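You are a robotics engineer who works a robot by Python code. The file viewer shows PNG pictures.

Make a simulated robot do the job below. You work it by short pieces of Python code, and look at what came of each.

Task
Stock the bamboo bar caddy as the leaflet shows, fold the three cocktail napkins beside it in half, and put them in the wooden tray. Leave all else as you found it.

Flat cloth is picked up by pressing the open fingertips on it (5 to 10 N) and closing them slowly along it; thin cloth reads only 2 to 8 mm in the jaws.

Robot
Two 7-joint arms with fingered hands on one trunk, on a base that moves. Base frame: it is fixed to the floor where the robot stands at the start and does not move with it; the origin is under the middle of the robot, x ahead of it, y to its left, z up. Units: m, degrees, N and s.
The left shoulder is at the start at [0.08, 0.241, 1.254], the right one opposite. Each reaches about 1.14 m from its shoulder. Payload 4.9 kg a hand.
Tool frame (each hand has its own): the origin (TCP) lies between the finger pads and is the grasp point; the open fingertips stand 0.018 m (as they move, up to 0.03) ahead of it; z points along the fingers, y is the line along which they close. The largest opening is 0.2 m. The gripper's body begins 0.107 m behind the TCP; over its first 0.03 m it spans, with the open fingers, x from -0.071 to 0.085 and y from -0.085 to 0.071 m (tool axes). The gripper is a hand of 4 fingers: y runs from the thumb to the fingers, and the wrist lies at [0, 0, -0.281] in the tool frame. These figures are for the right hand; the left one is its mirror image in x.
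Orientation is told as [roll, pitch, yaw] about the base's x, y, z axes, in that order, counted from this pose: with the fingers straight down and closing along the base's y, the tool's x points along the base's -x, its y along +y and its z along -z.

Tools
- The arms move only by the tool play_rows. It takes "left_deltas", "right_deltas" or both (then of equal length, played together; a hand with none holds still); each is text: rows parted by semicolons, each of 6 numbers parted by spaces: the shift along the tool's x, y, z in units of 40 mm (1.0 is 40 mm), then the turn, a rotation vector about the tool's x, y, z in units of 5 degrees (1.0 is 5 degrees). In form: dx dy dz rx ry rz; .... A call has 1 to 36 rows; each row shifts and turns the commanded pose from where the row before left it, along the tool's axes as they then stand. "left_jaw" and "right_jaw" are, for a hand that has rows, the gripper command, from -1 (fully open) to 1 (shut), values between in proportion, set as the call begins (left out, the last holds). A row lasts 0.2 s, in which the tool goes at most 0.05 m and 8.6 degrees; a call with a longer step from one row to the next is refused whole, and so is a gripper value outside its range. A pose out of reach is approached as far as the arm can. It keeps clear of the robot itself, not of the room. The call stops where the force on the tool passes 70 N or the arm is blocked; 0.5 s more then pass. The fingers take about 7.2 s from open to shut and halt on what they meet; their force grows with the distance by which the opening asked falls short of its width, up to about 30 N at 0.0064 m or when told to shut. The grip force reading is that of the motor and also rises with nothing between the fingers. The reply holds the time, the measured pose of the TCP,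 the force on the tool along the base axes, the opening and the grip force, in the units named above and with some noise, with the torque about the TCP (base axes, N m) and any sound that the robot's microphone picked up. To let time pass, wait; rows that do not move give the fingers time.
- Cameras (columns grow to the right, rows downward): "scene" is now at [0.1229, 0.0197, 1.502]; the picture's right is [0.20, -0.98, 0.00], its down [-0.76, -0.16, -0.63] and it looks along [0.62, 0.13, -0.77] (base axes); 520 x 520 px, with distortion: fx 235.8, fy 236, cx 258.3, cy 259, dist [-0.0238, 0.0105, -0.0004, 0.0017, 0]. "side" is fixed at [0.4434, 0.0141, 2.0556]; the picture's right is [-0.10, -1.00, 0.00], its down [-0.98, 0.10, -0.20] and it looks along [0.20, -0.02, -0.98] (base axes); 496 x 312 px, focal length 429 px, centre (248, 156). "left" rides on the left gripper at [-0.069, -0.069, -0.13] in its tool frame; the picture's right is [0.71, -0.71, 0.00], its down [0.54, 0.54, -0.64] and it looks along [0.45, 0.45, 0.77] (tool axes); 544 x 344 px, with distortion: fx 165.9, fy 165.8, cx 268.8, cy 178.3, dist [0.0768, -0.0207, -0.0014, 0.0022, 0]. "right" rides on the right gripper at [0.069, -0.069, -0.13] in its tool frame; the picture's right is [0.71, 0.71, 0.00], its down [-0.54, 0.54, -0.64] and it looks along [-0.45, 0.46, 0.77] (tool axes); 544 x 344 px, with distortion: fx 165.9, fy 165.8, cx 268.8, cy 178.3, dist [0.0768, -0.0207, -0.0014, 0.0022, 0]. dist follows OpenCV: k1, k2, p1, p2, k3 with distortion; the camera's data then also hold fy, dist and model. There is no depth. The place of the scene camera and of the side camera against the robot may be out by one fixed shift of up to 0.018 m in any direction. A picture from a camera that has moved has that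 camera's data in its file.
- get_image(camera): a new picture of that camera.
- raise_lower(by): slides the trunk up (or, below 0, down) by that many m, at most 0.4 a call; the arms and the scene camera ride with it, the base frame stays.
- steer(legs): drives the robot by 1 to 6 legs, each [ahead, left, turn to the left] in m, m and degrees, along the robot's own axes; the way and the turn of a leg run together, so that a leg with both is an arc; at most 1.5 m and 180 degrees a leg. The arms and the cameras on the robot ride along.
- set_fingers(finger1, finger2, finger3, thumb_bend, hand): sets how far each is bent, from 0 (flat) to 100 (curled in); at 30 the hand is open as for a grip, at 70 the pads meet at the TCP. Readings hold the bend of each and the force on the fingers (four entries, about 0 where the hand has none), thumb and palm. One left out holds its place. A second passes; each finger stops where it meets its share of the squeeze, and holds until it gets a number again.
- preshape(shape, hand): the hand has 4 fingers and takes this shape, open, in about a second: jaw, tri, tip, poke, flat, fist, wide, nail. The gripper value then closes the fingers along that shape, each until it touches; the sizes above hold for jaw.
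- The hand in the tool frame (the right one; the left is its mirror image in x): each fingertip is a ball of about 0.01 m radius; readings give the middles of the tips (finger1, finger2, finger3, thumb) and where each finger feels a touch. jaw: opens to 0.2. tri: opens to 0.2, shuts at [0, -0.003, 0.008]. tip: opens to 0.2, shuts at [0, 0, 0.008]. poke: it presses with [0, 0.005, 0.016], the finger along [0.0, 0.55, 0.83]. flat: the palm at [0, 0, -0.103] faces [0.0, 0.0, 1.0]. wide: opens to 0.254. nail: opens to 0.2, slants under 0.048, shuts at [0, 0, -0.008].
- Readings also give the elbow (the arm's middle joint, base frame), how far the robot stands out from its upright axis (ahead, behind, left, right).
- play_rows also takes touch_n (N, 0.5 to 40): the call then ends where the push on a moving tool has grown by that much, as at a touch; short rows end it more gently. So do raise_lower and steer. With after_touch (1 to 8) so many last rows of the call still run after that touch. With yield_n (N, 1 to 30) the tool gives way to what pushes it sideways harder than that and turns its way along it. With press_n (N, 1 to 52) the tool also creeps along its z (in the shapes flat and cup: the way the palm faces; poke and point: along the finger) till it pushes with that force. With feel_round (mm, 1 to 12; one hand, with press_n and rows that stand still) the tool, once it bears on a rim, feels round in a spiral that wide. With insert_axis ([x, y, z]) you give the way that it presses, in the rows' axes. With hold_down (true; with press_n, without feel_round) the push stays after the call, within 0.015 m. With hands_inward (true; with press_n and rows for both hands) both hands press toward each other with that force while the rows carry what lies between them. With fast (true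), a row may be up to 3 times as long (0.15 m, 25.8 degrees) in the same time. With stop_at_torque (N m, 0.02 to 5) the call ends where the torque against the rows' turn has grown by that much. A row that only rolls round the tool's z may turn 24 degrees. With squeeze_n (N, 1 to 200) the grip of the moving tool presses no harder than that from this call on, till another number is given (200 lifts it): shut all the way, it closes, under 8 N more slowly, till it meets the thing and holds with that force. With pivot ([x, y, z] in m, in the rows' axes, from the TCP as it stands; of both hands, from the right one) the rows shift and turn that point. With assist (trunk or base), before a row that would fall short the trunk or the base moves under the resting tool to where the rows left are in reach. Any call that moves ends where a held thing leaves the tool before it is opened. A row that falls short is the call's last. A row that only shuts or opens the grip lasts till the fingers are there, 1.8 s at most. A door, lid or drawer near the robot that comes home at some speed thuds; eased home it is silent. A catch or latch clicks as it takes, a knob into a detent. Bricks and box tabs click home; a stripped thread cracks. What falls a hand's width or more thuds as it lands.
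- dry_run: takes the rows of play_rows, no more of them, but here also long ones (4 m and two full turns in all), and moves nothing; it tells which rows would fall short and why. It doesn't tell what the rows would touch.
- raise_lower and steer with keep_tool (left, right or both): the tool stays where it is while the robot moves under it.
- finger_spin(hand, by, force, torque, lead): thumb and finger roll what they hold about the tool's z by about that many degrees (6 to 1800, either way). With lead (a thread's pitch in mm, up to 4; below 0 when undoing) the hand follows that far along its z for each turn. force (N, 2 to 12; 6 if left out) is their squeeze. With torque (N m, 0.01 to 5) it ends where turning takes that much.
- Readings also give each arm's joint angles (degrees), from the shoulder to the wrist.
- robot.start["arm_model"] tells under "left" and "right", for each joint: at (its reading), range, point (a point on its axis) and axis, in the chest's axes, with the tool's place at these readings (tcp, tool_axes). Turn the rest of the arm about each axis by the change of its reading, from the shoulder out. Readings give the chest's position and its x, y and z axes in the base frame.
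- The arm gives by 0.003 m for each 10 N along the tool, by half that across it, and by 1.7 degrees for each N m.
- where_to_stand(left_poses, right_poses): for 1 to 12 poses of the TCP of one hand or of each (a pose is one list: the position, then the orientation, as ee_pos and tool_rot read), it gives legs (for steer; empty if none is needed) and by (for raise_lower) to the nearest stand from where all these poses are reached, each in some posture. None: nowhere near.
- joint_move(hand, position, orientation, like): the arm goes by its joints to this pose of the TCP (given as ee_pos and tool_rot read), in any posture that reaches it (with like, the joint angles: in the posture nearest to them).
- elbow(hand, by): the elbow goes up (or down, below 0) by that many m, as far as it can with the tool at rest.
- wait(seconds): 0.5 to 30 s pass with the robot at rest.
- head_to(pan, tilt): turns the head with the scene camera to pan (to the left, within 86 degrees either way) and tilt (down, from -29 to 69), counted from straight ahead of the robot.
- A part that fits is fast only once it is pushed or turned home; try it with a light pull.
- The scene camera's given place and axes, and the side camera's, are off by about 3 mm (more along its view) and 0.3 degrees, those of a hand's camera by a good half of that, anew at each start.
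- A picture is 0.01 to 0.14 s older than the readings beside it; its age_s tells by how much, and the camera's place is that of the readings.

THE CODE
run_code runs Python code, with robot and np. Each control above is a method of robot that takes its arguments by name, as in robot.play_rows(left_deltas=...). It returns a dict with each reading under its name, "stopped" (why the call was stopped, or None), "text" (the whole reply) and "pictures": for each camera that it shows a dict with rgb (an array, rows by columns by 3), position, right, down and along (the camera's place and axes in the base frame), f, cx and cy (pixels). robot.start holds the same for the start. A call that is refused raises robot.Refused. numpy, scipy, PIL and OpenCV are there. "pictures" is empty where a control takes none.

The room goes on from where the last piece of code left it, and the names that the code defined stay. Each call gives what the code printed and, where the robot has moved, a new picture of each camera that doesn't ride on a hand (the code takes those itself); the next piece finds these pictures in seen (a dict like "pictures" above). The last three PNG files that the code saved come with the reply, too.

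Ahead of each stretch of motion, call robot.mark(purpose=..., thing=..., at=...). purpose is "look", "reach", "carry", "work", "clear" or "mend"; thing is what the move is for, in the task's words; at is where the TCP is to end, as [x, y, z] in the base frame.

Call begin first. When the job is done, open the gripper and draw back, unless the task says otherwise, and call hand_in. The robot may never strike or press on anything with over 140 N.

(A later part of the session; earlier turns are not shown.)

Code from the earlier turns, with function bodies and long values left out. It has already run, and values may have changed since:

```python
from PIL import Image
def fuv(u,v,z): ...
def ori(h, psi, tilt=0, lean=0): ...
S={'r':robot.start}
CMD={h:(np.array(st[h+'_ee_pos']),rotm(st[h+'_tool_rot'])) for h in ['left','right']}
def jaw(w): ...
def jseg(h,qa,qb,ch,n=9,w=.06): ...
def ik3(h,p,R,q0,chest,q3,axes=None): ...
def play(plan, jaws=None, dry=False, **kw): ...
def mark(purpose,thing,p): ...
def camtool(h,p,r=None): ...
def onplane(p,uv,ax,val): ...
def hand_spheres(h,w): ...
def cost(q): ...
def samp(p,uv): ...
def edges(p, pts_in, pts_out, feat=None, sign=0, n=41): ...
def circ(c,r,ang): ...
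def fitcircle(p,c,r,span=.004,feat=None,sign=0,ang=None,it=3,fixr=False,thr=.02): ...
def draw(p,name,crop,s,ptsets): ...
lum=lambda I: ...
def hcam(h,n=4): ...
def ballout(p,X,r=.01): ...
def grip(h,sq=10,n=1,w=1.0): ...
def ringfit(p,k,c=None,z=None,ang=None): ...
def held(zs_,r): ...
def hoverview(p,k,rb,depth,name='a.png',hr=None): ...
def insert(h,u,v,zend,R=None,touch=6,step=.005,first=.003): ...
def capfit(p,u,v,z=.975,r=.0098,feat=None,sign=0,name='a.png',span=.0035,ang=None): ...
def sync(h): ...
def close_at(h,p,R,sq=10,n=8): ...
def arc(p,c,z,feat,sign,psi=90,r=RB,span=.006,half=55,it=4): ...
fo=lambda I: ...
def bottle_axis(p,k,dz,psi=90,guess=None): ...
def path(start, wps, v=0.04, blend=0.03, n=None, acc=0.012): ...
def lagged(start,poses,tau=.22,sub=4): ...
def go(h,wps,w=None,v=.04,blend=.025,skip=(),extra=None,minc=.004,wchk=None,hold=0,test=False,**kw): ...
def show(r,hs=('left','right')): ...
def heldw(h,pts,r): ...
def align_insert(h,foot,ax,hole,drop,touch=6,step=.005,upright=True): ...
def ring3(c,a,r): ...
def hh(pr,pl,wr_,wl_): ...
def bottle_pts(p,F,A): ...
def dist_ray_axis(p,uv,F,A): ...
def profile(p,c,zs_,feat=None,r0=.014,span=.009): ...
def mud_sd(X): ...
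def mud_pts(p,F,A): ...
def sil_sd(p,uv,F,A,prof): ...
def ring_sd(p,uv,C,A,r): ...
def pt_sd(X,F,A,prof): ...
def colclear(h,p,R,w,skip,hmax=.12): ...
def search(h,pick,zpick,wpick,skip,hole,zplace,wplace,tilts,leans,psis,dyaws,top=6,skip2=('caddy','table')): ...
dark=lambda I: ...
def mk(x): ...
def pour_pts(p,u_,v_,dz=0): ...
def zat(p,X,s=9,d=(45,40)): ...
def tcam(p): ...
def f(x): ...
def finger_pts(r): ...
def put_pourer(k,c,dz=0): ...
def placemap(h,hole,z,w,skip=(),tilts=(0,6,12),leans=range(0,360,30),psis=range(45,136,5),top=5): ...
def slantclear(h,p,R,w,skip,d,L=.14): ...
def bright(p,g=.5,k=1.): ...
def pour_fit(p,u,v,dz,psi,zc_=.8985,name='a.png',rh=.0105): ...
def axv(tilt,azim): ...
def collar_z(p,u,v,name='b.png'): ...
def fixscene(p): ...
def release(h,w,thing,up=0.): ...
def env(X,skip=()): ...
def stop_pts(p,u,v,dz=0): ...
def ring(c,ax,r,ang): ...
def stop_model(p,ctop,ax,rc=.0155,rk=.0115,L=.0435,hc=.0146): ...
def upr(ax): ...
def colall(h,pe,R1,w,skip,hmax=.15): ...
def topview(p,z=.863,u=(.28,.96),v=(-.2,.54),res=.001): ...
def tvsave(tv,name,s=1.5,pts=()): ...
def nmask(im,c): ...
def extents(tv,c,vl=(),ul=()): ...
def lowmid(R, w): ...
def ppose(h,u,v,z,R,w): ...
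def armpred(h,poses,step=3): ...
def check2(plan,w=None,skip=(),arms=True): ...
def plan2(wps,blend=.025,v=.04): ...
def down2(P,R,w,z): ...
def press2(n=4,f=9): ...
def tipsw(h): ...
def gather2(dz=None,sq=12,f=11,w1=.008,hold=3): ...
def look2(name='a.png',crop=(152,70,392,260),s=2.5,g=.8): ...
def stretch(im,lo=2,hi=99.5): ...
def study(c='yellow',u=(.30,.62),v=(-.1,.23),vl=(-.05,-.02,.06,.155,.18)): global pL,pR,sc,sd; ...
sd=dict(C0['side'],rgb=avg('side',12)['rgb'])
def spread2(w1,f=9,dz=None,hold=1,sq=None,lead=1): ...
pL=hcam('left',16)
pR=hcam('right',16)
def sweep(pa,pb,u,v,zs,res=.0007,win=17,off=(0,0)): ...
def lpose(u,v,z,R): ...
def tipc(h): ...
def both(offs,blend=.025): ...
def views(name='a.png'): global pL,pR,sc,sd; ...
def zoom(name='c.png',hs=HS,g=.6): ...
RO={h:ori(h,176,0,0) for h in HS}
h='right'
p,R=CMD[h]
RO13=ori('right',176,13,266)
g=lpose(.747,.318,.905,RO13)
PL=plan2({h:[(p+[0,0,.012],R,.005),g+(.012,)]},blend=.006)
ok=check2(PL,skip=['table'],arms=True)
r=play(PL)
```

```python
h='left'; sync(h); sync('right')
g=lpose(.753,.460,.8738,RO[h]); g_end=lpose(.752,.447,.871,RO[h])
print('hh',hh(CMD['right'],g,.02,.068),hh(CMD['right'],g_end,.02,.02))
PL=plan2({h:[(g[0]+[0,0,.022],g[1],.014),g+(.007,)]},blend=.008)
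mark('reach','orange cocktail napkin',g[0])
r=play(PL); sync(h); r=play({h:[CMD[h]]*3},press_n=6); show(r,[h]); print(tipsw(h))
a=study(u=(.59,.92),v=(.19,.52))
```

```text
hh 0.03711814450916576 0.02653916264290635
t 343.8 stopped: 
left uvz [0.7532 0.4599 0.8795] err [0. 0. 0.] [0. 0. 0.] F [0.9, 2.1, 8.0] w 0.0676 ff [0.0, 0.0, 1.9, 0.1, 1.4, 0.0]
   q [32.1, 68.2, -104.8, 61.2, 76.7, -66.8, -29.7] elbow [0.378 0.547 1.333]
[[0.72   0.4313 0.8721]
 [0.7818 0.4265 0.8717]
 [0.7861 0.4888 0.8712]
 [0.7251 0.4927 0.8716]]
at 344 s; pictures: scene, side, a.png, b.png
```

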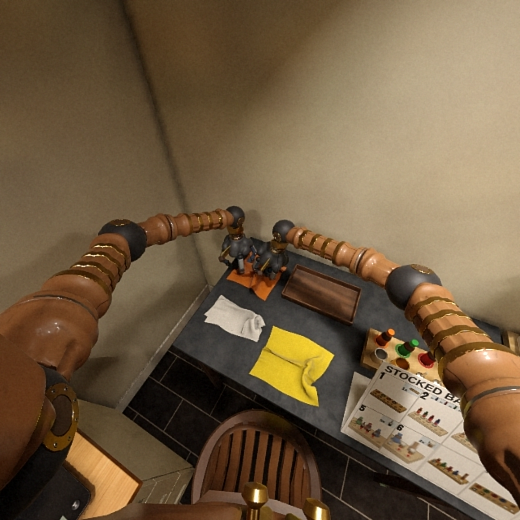

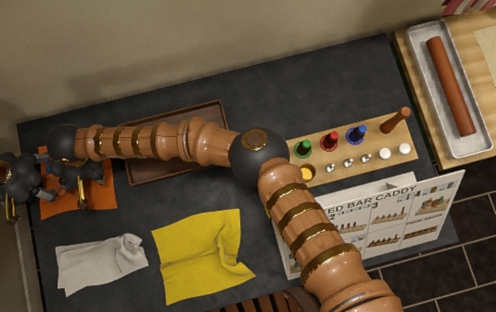

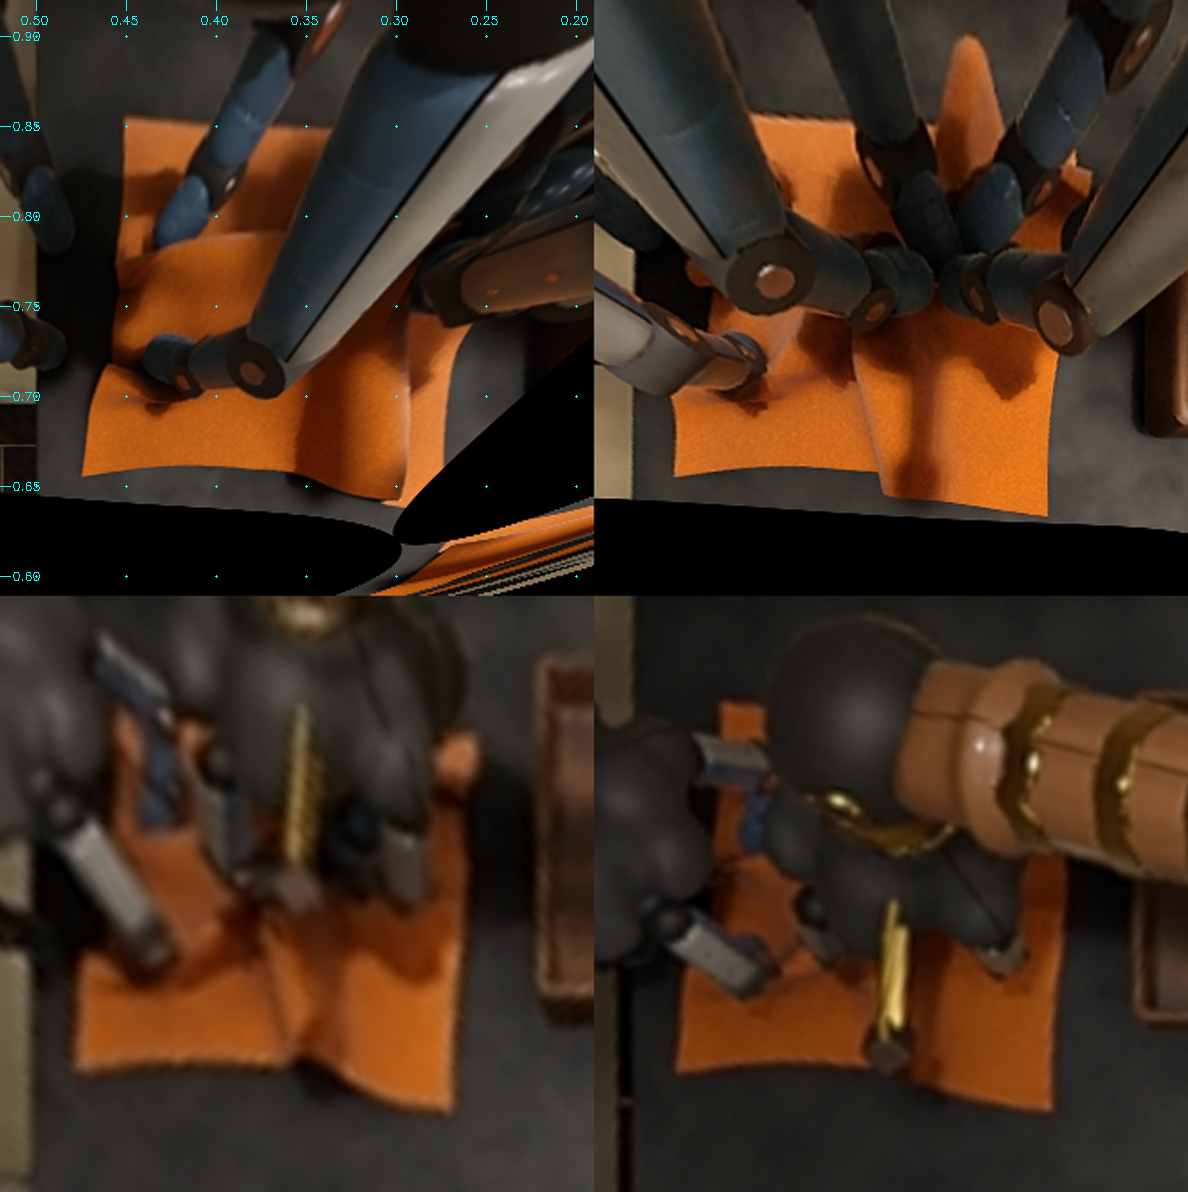

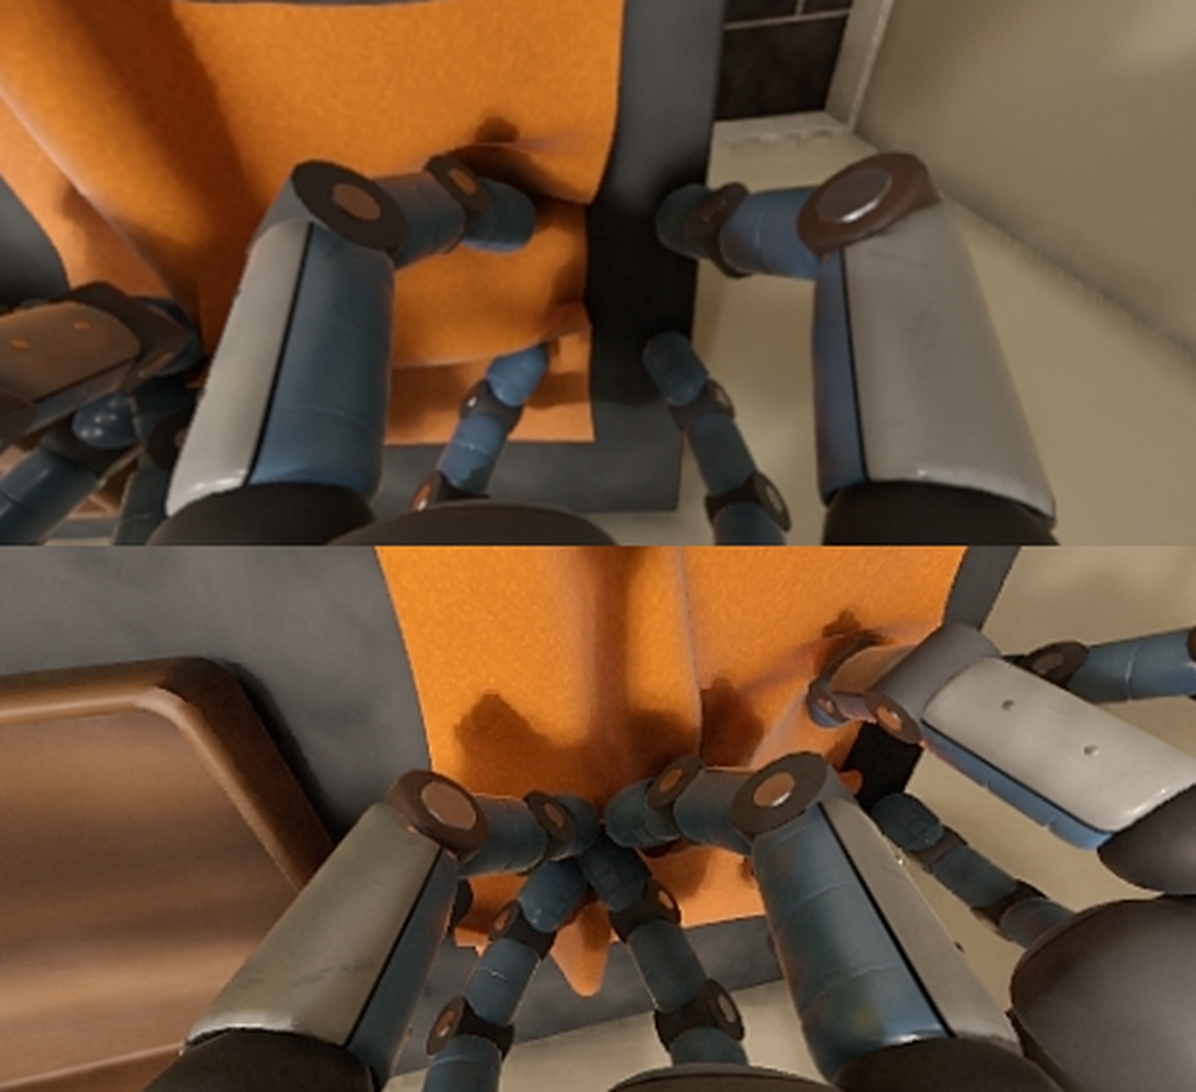

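```python
h='left'; sync(h); p,R=CMD[h]; mark('work','orange cocktail napkin',p+fuv(-.001,-.015,0))
r=play({h:[(p+fuv(-.001,-.015,0)*min(1,(i+1)/9),R) for i in range(12)]},{h:1.},press_n=6,squeeze_n=8); show(r,[h]); print(tipsw(h),r[h+'_grasp_force'])
pA=hcam('left',4); pB=hcam('right',4)
Image.fromarray(np.hstack([bright(pA,.7)['rgb'][100:220,205:345],bright(pB,.6)['rgb'][90:210,320:460]])).resize((1400,600),Image.BICUBIC).save('c.png')
a=study(u=(.59,.92),v=(.19,.52))
```

```text
t 346.7 stopped: 
left uvz [0.7542 0.4462 0.8824] err [0. 0. 0.] [0. 0. 0.] F [2.4, 4.0, 14.1] w 0.0048 ff [0.0, 0.0, 17.3, 0.1, 0.1, 0.0]
   q [31.8, 68.2, -104.8, 63.1, 75.4, -67.0, -27.3] elbow [0.38  0.546 1.333]
[[0.7217 0.4184 0.8739]
 [0.7664 0.431  0.874 ]
 [0.7647 0.4534 0.8718]
 [0.7514 0.4496 0.8715]] 0.0
at 347 s; pictures: scene, side, c.png, a.png, b.png
```

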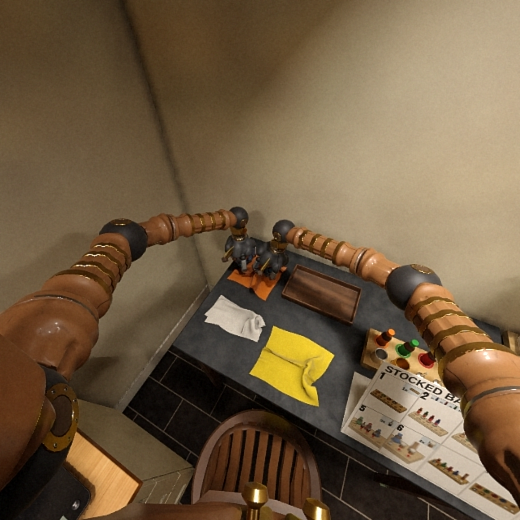

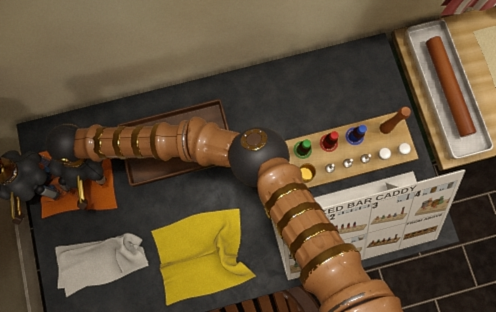

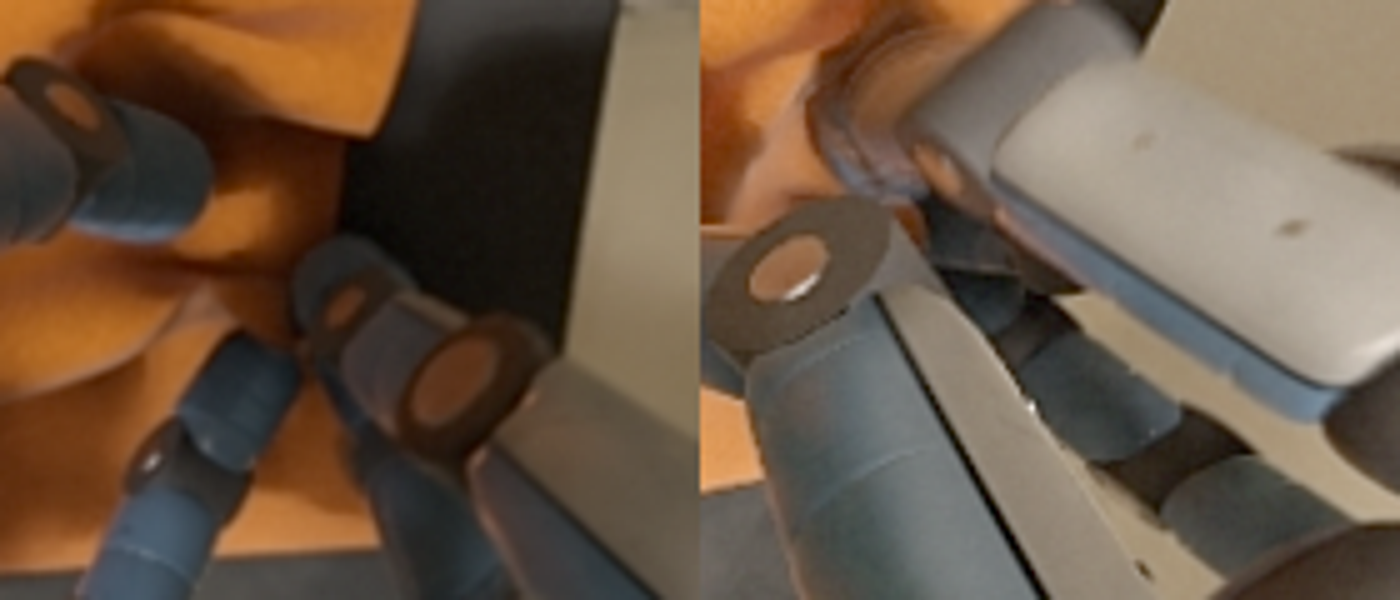

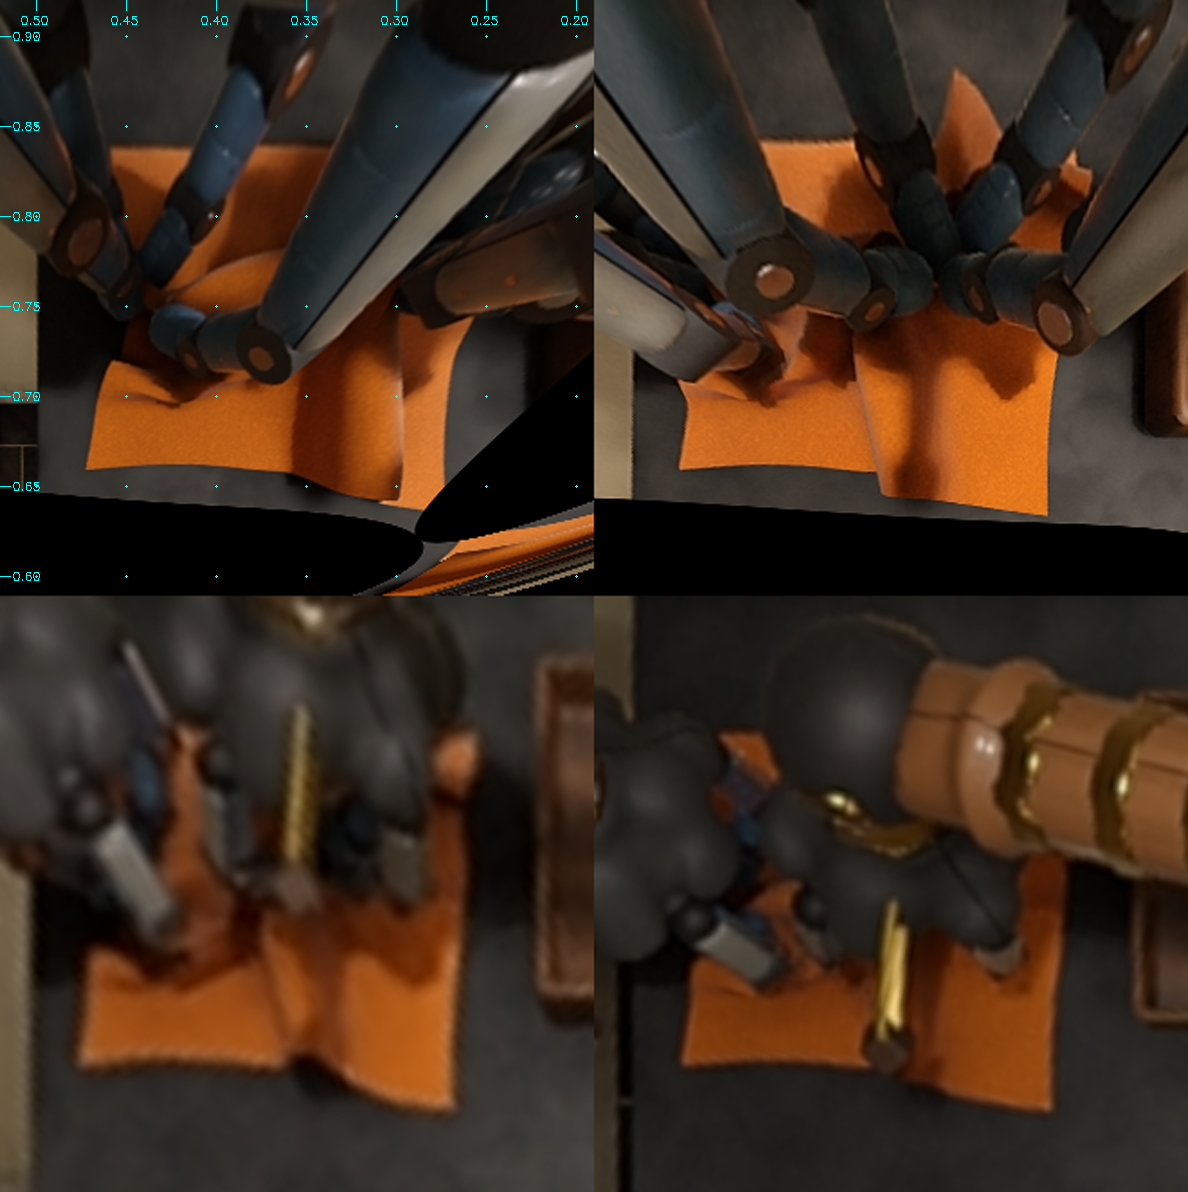

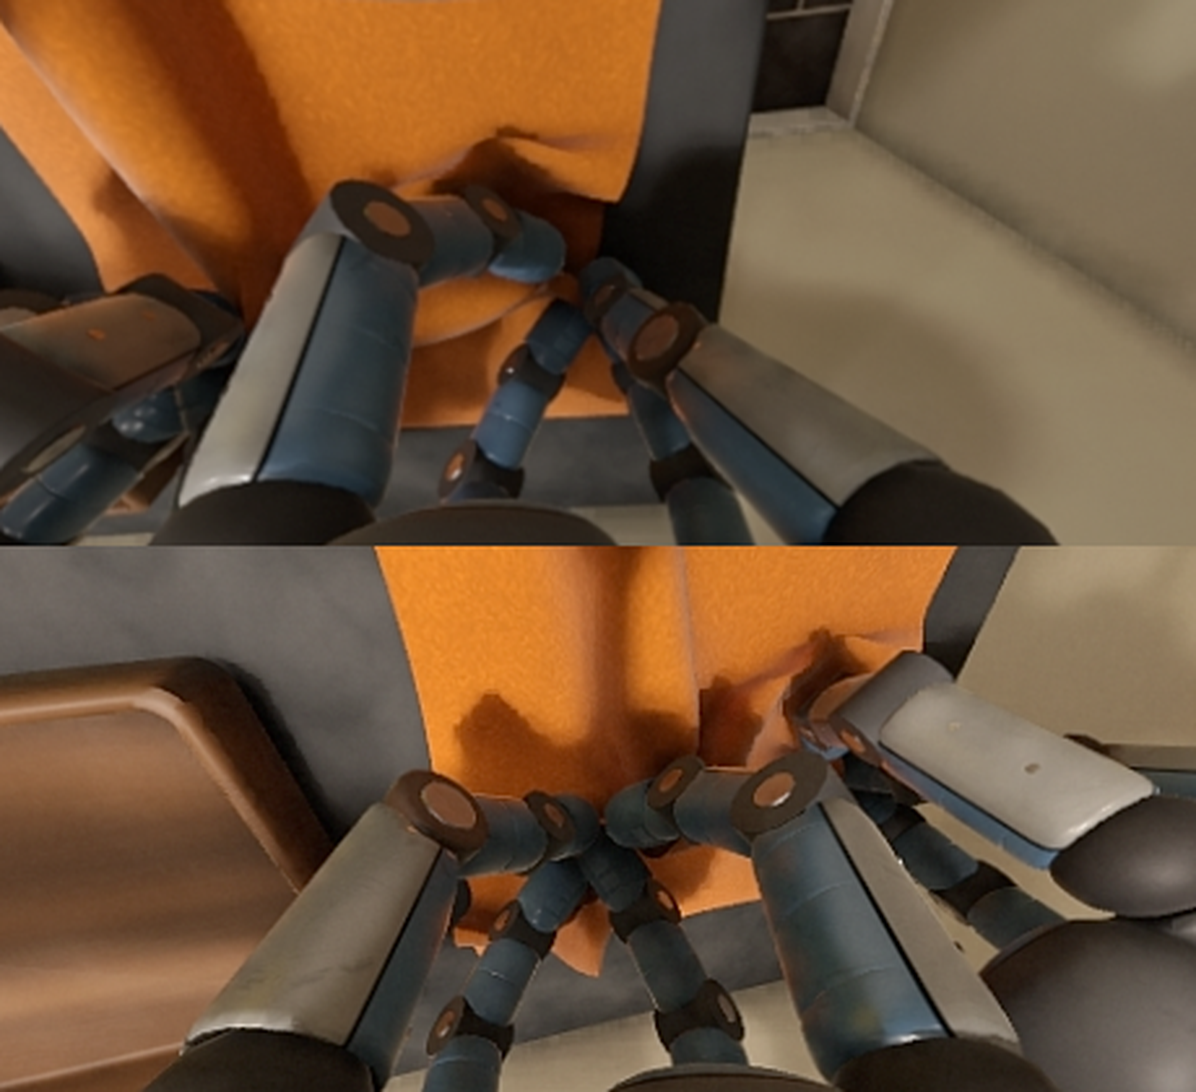

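```python
h='left'; sync(h); p,R=CMD[h]
r=play({h:[(p,R)]*4},{h:1.},press_n=5,squeeze_n=8); show(r,[h]); print(tipsw(h),r[h+'_grasp_force'],r[h+'_bend'],r.get('left_mean force'))
pA=hcam('left',4); pB=hcam('right',4)
Image.fromarray(np.hstack([bright(pA,.7)['rgb'][100:220,205:345],bright(pB,.6)['rgb'][90:210,320:460]])).resize((1400,600),Image.BICUBIC).save('c.png')
```

```text
t 348.8 stopped: 
left uvz [0.7534 0.4459 0.8836] err [0. 0. 0.] [0. 0. 0.] F [-0.2, 1.1, 7.9] w 0.0022 ff [0.0, 0.1, 0.1, 0.0, 0.0, 0.0]
   q [31.9, 68.3, -104.7, 63.2, 75.5, -67.4, -27.2] elbow [0.38  0.546 1.334]
[[0.7313 0.4266 0.8796]
 [0.7634 0.4349 0.8761]
 [0.7636 0.4519 0.8711]
 [0.7507 0.4494 0.8725]] 8.3 [63.0, 68.0, 67.0, 70.0] [0.55, 2.16, 7.69]
at 349 s; pictures: scene, side, c.png
```

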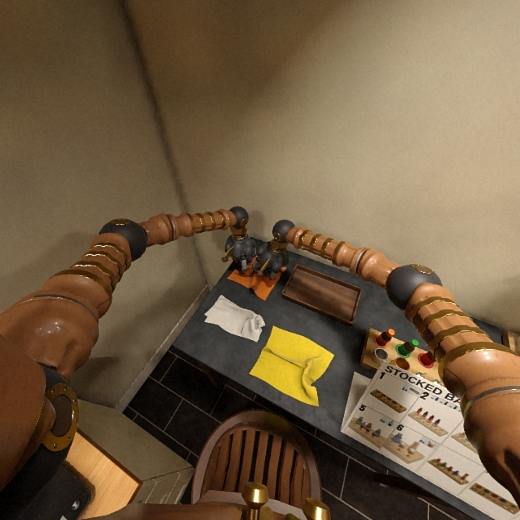

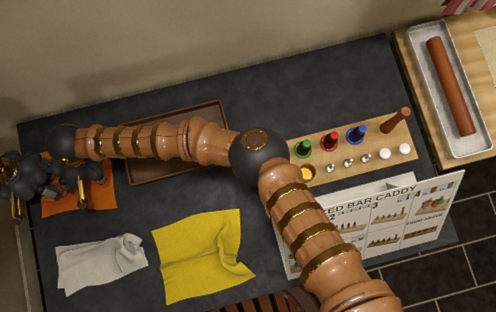

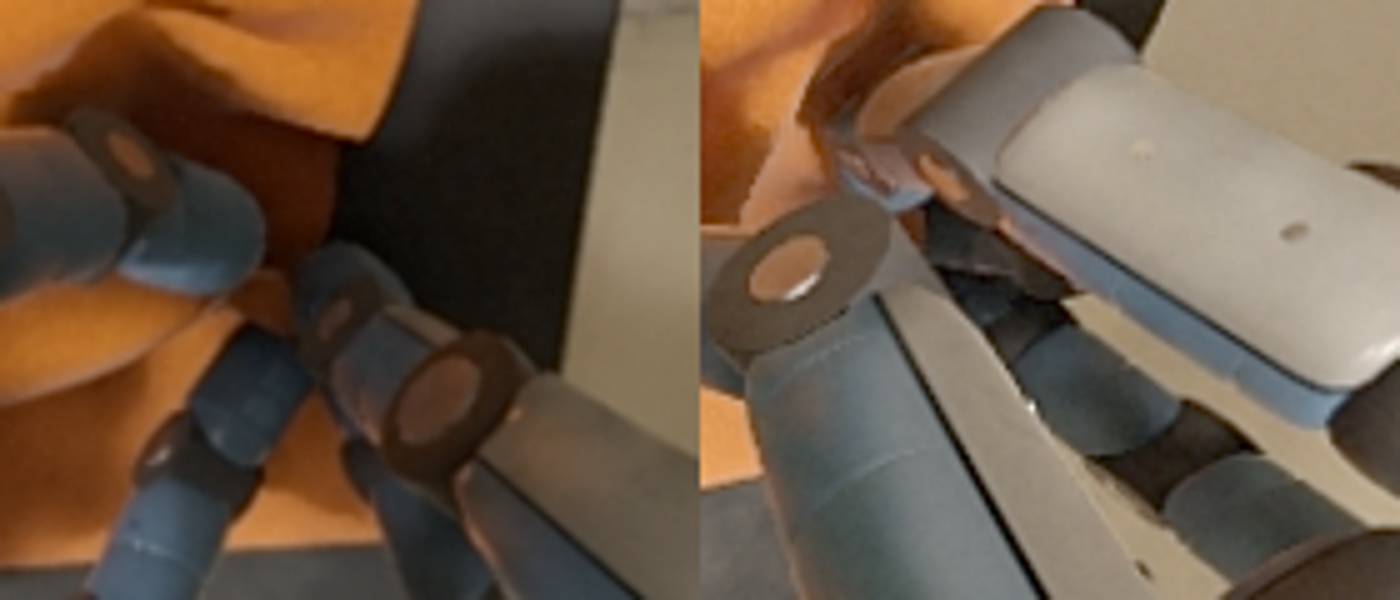

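```python
h='left'; sync(h); p,R=CMD[h]
r=play({h:[(p+[0,0,d],R) for d in (.003,.008,.015,.023,.029,.031)]}); show(r,[h]); print(tipsw(h),r[h+'_grasp_force'],r[h+'_bend'])
a=study(u=(.59,.92),v=(.19,.52))
Image.fromarray(np.hstack([bright(pL,.7)['rgb'][100:220,205:345],bright(pR,.6)['rgb'][90:210,320:460]])).resize((1400,600),Image.BICUBIC).save('c.png')
```

```text
t 350.5 stopped: 
left uvz [0.7524 0.445  0.912 ] err [-0.9 -1.  -2.6] [-0.  -0.1 -0. ] F [0.2, -0.5, -2.2] w 0.0022 ff [0.1, 0.1, 0.1, 0.0, 0.1, 0.0]
   q [33.5, 70.0, -103.8, 67.2, 75.4, -69.7, -25.6] elbow [0.375 0.559 1.347]
[[0.7303 0.4258 0.908 ]
 [0.7623 0.4341 0.9045]
 [0.7629 0.4501 0.8992]
 [0.7496 0.4486 0.9009]] 8.2 [63.0, 68.0, 66.0, 70.0]
at 350 s; pictures: scene, side, a.png, b.png, c.png
```

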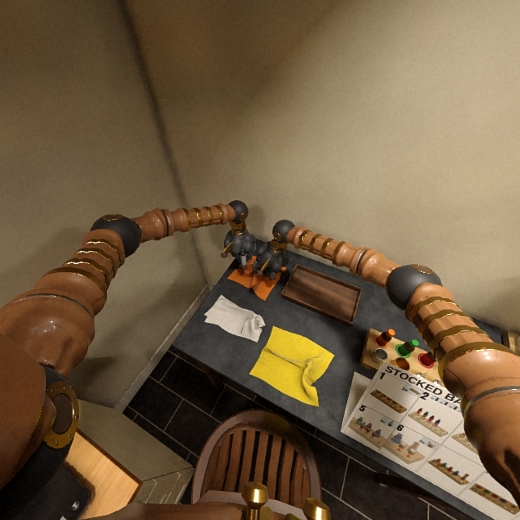

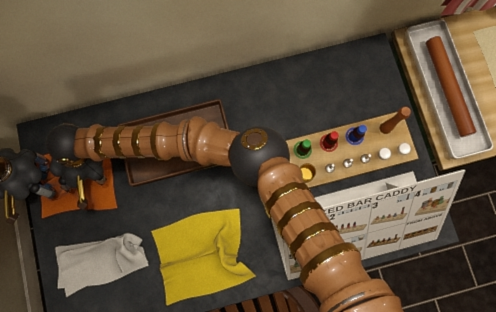

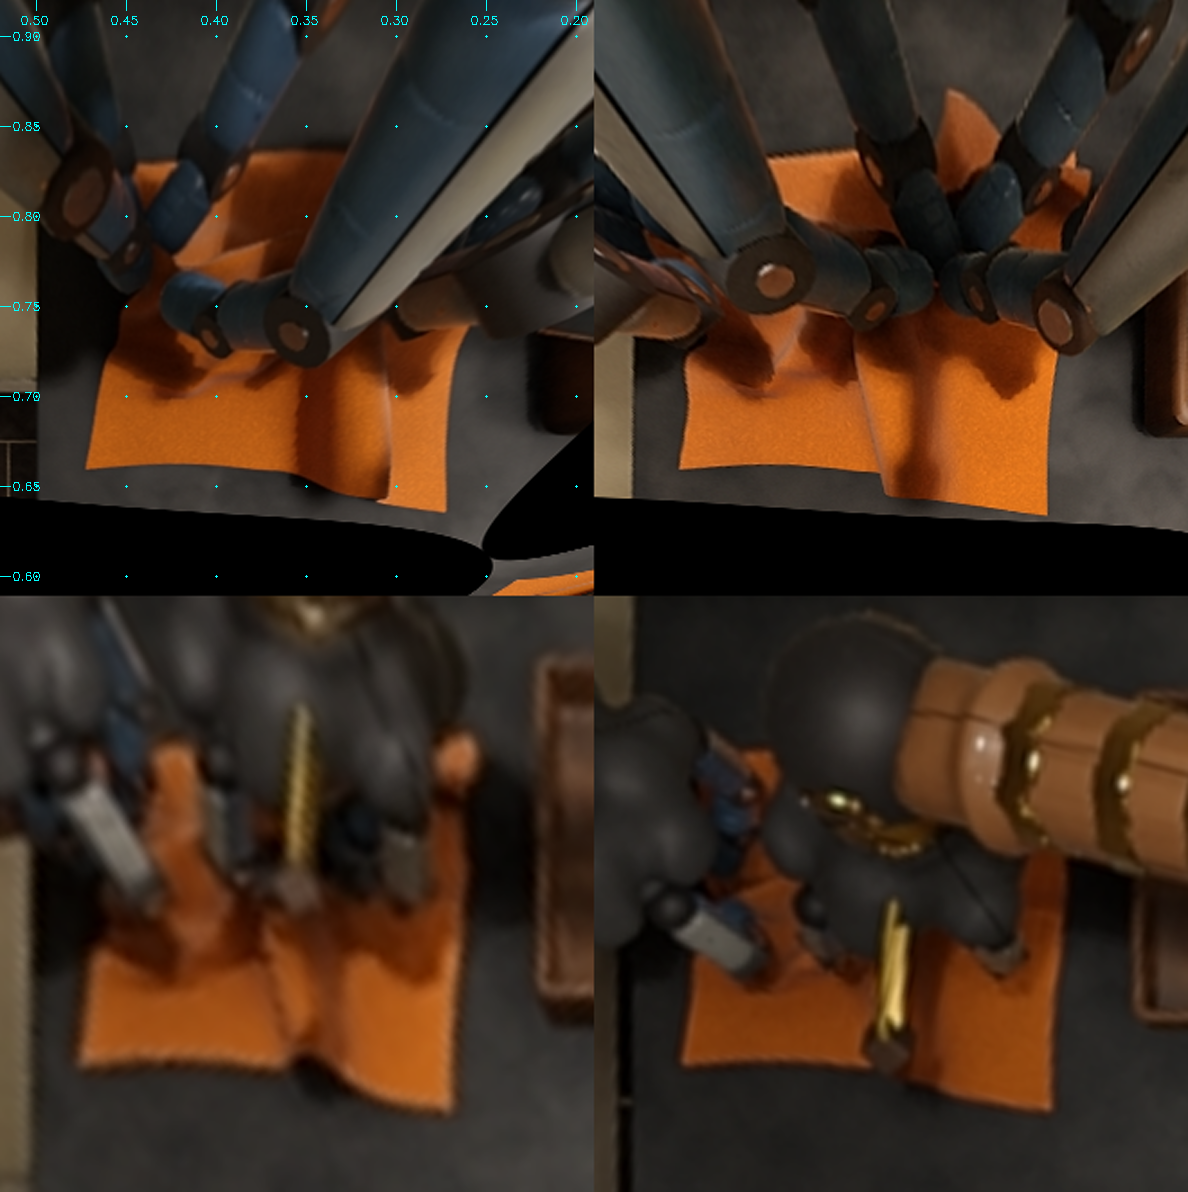

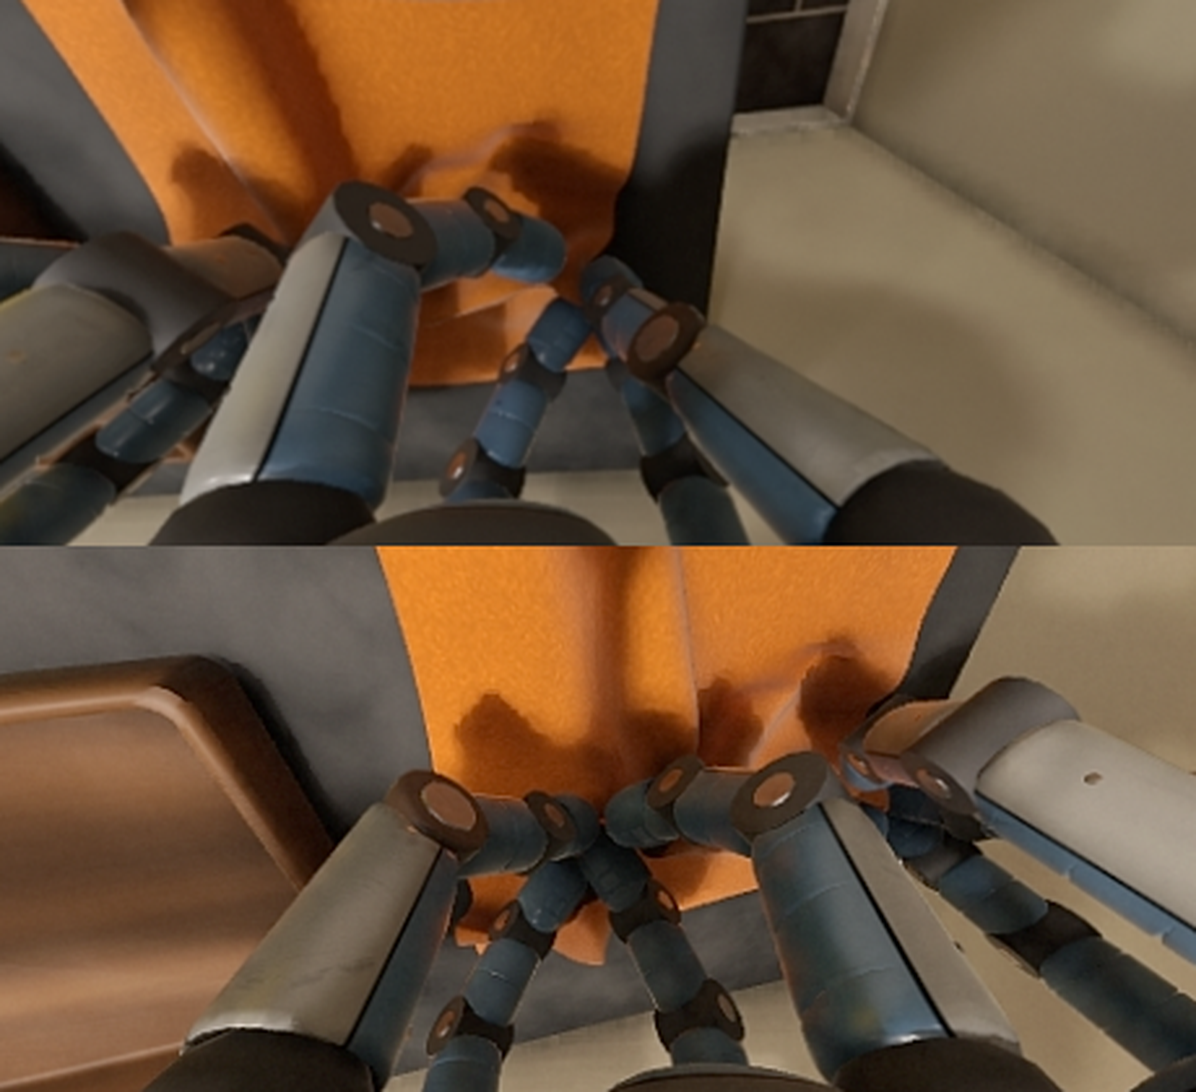

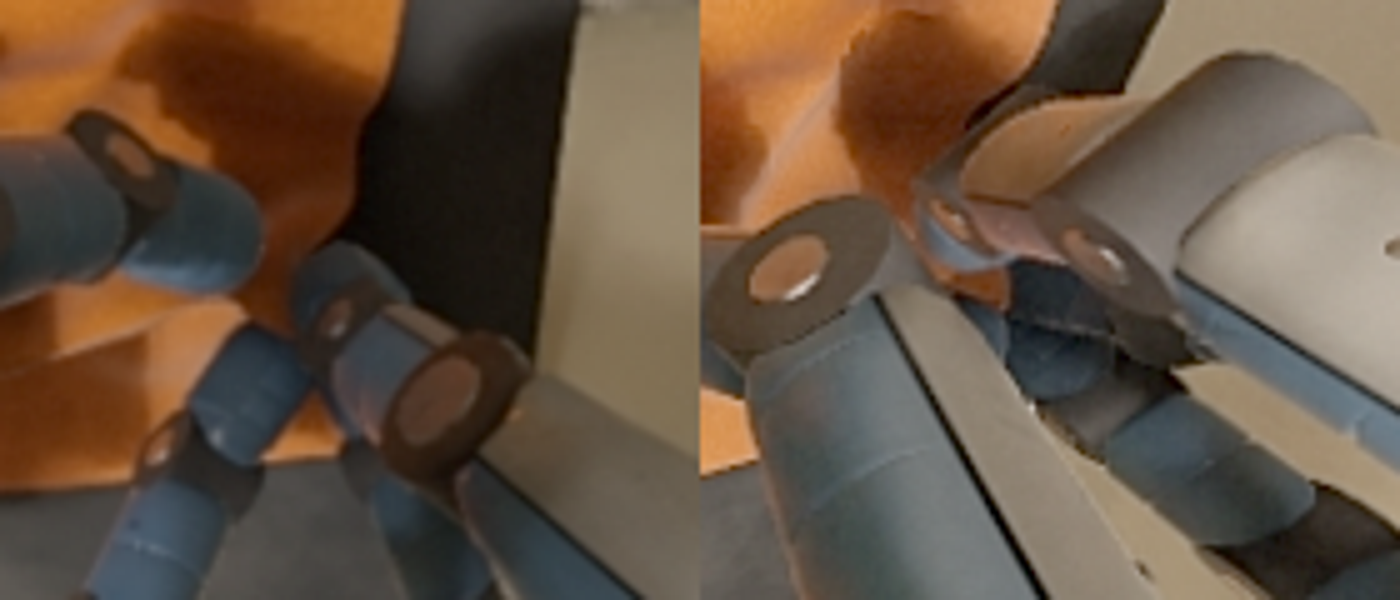

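```python
h='left'; sync(h); p,R=CMD[h]
mark('mend','orange cocktail napkin',p+fuv(.012,.006,-.02))
r=play({h:path(CMD[h],[(p+fuv(.012,.006,-.019),R,.008)])})
sync(h); p,R=CMD[h]; g=lpose(.755,.462,.897,RO[h])
ps=[(p,R)]*3+path((p,R),[g+(.004,)],n=7)
r=play({h:ps},{h:jaw(.068)}); show(r,[h]); print(tipsw(h))
a=study(u=(.62,.88),v=(.26,.52))
Image.fromarray(np.hstack([bright(pL,.7)['rgb'][60:240,190:330],bright(pR,.6)['rgb'][50:230,300:440]])).resize((1400,900),Image.BICUBIC).save('c.png')
```

```text
t 354.6 stopped: 
left uvz [0.755  0.4616 0.9049] err [ 0.  -0.4 -0.1] [-0.1 -0.2 -0.2] F [-1.7, -1.7, -0.9] w 0.0662 ff [0.0, 0.1, 0.0, 0.0, 0.1, 0.0]
   q [33.2, 69.8, -103.8, 64.0, 76.9, -69.1, -28.2] elbow [0.377 0.556 1.345]
[[0.7231 0.4332 0.8969]
 [0.7837 0.4286 0.8968]
 [0.7876 0.4904 0.8971]
 [0.7257 0.4948 0.8965]]
at 355 s; pictures: scene, side, a.png, b.png, c.png
```

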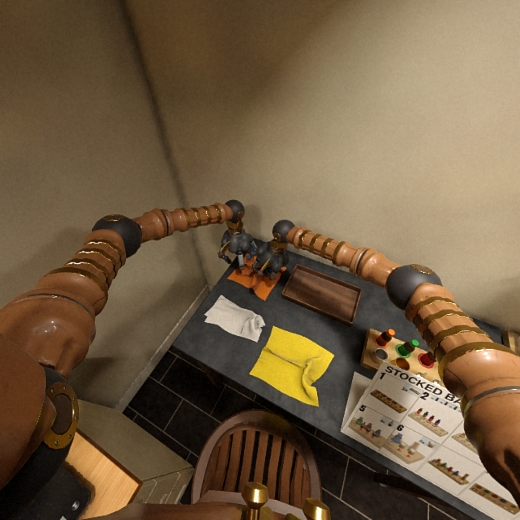

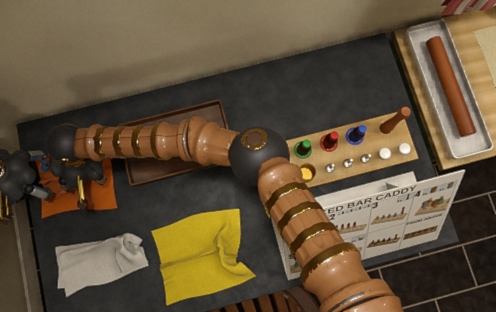

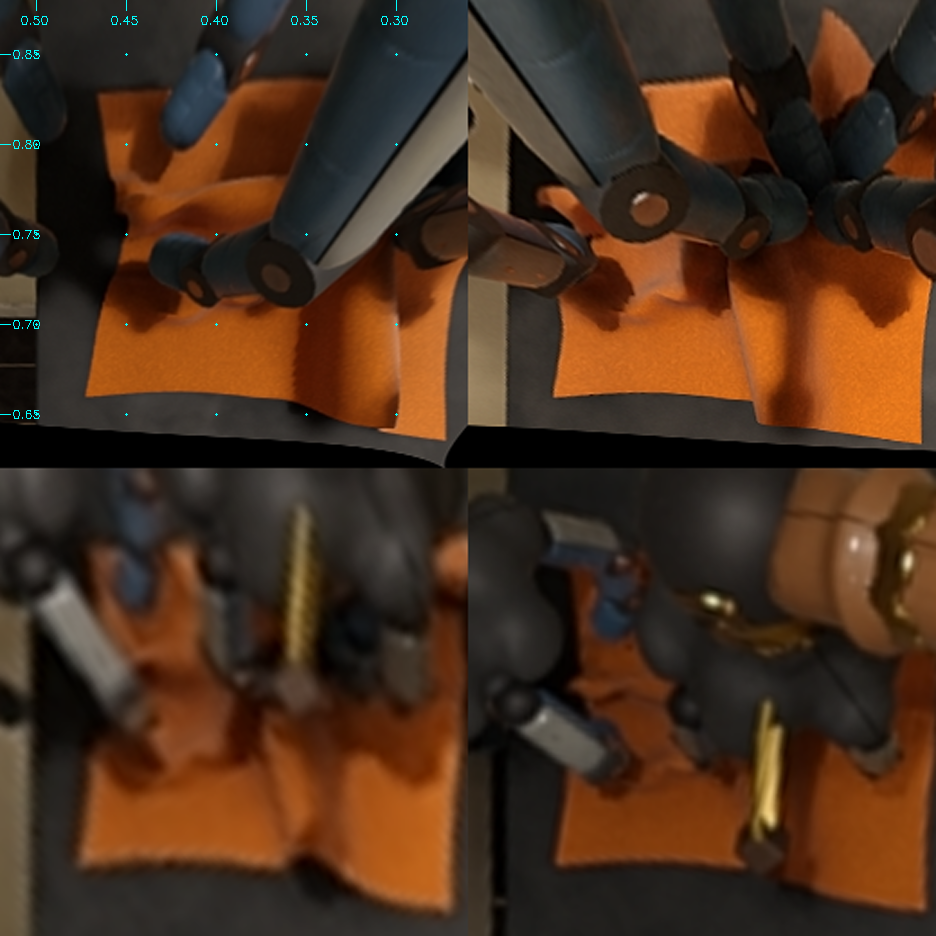

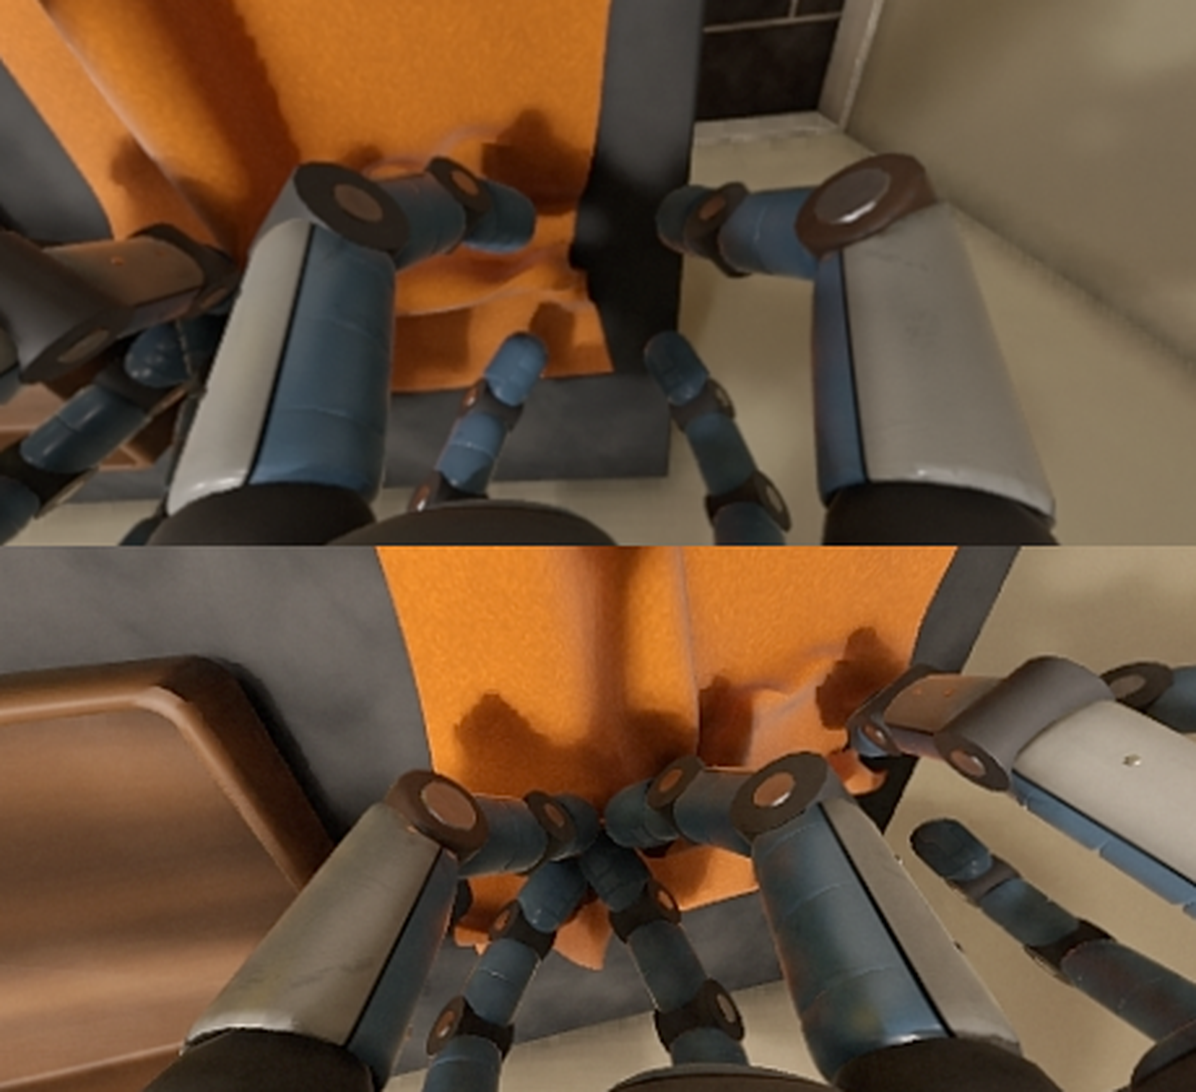

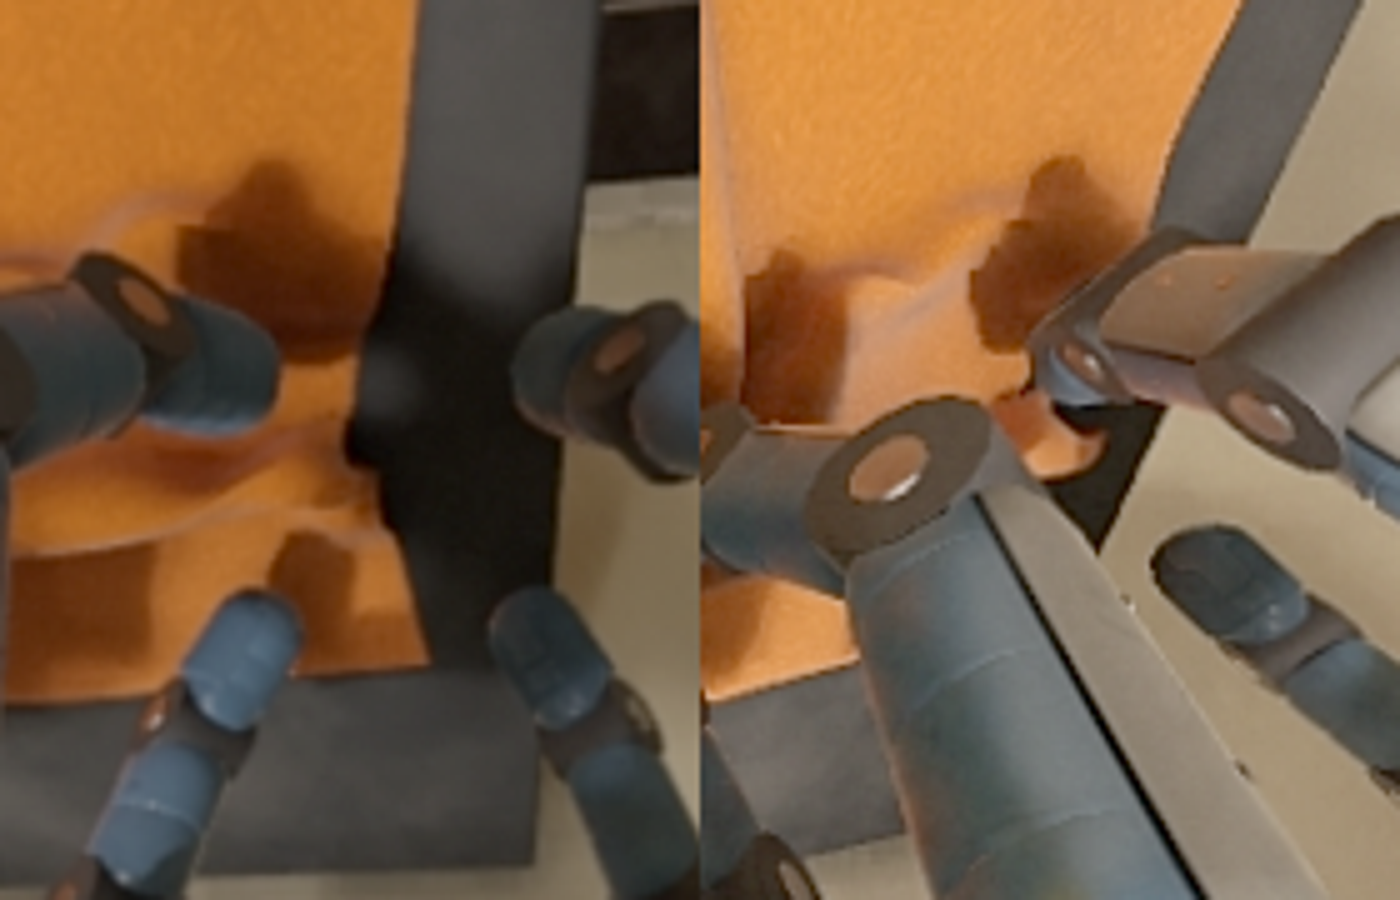

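```python
a=study(u=(.6,.92),v=(.2,.54))
tv=topview(sd,z=.864,u=(.28,.96),v=(-.2,.56)); tvsave(tv,'c.png',1.4)
show(S['r'])
print(tipsw('left'),tipsw('right'))
```

```text
t 354.6 stopped: 
left uvz [0.755  0.4616 0.9049] err [ 0.  -0.4 -0.1] [-0.1 -0.2 -0.2] F [-1.7, -1.7, -0.9] w 0.0662 ff [0.0, 0.1, 0.0, 0.0, 0.1, 0.0]
   q [33.2, 69.8, -103.8, 64.0, 76.9, -69.1, -28.2] elbow [0.377 0.556 1.345]
right uvz [0.7465 0.3169 0.9106] err [-0.1  0.   0. ] [0. 0. 0.] F [0.6, -1.2, -1.0] w 0.02 ff [0.1, 0.0, 0.1, 0.0, 0.0, 0.0]
   q [10.5, 62.3, -92.5, 65.2, 68.3, -63.8, 31.4] elbow [ 0.585 -0.12   1.3  ]
[[0.7231 0.4332 0.8969]
 [0.7837 0.4286 0.8968]
 [0.7876 0.4904 0.8971]
 [0.7257 0.4948 0.8965]] [[0.7344 0.3315 0.9101]
 [0.7495 0.3201 0.9064]
 [0.7586 0.3035 0.9034]
 [0.7364 0.3101 0.9032]]
at 355 s; pictures: a.png, b.png, c.png
```

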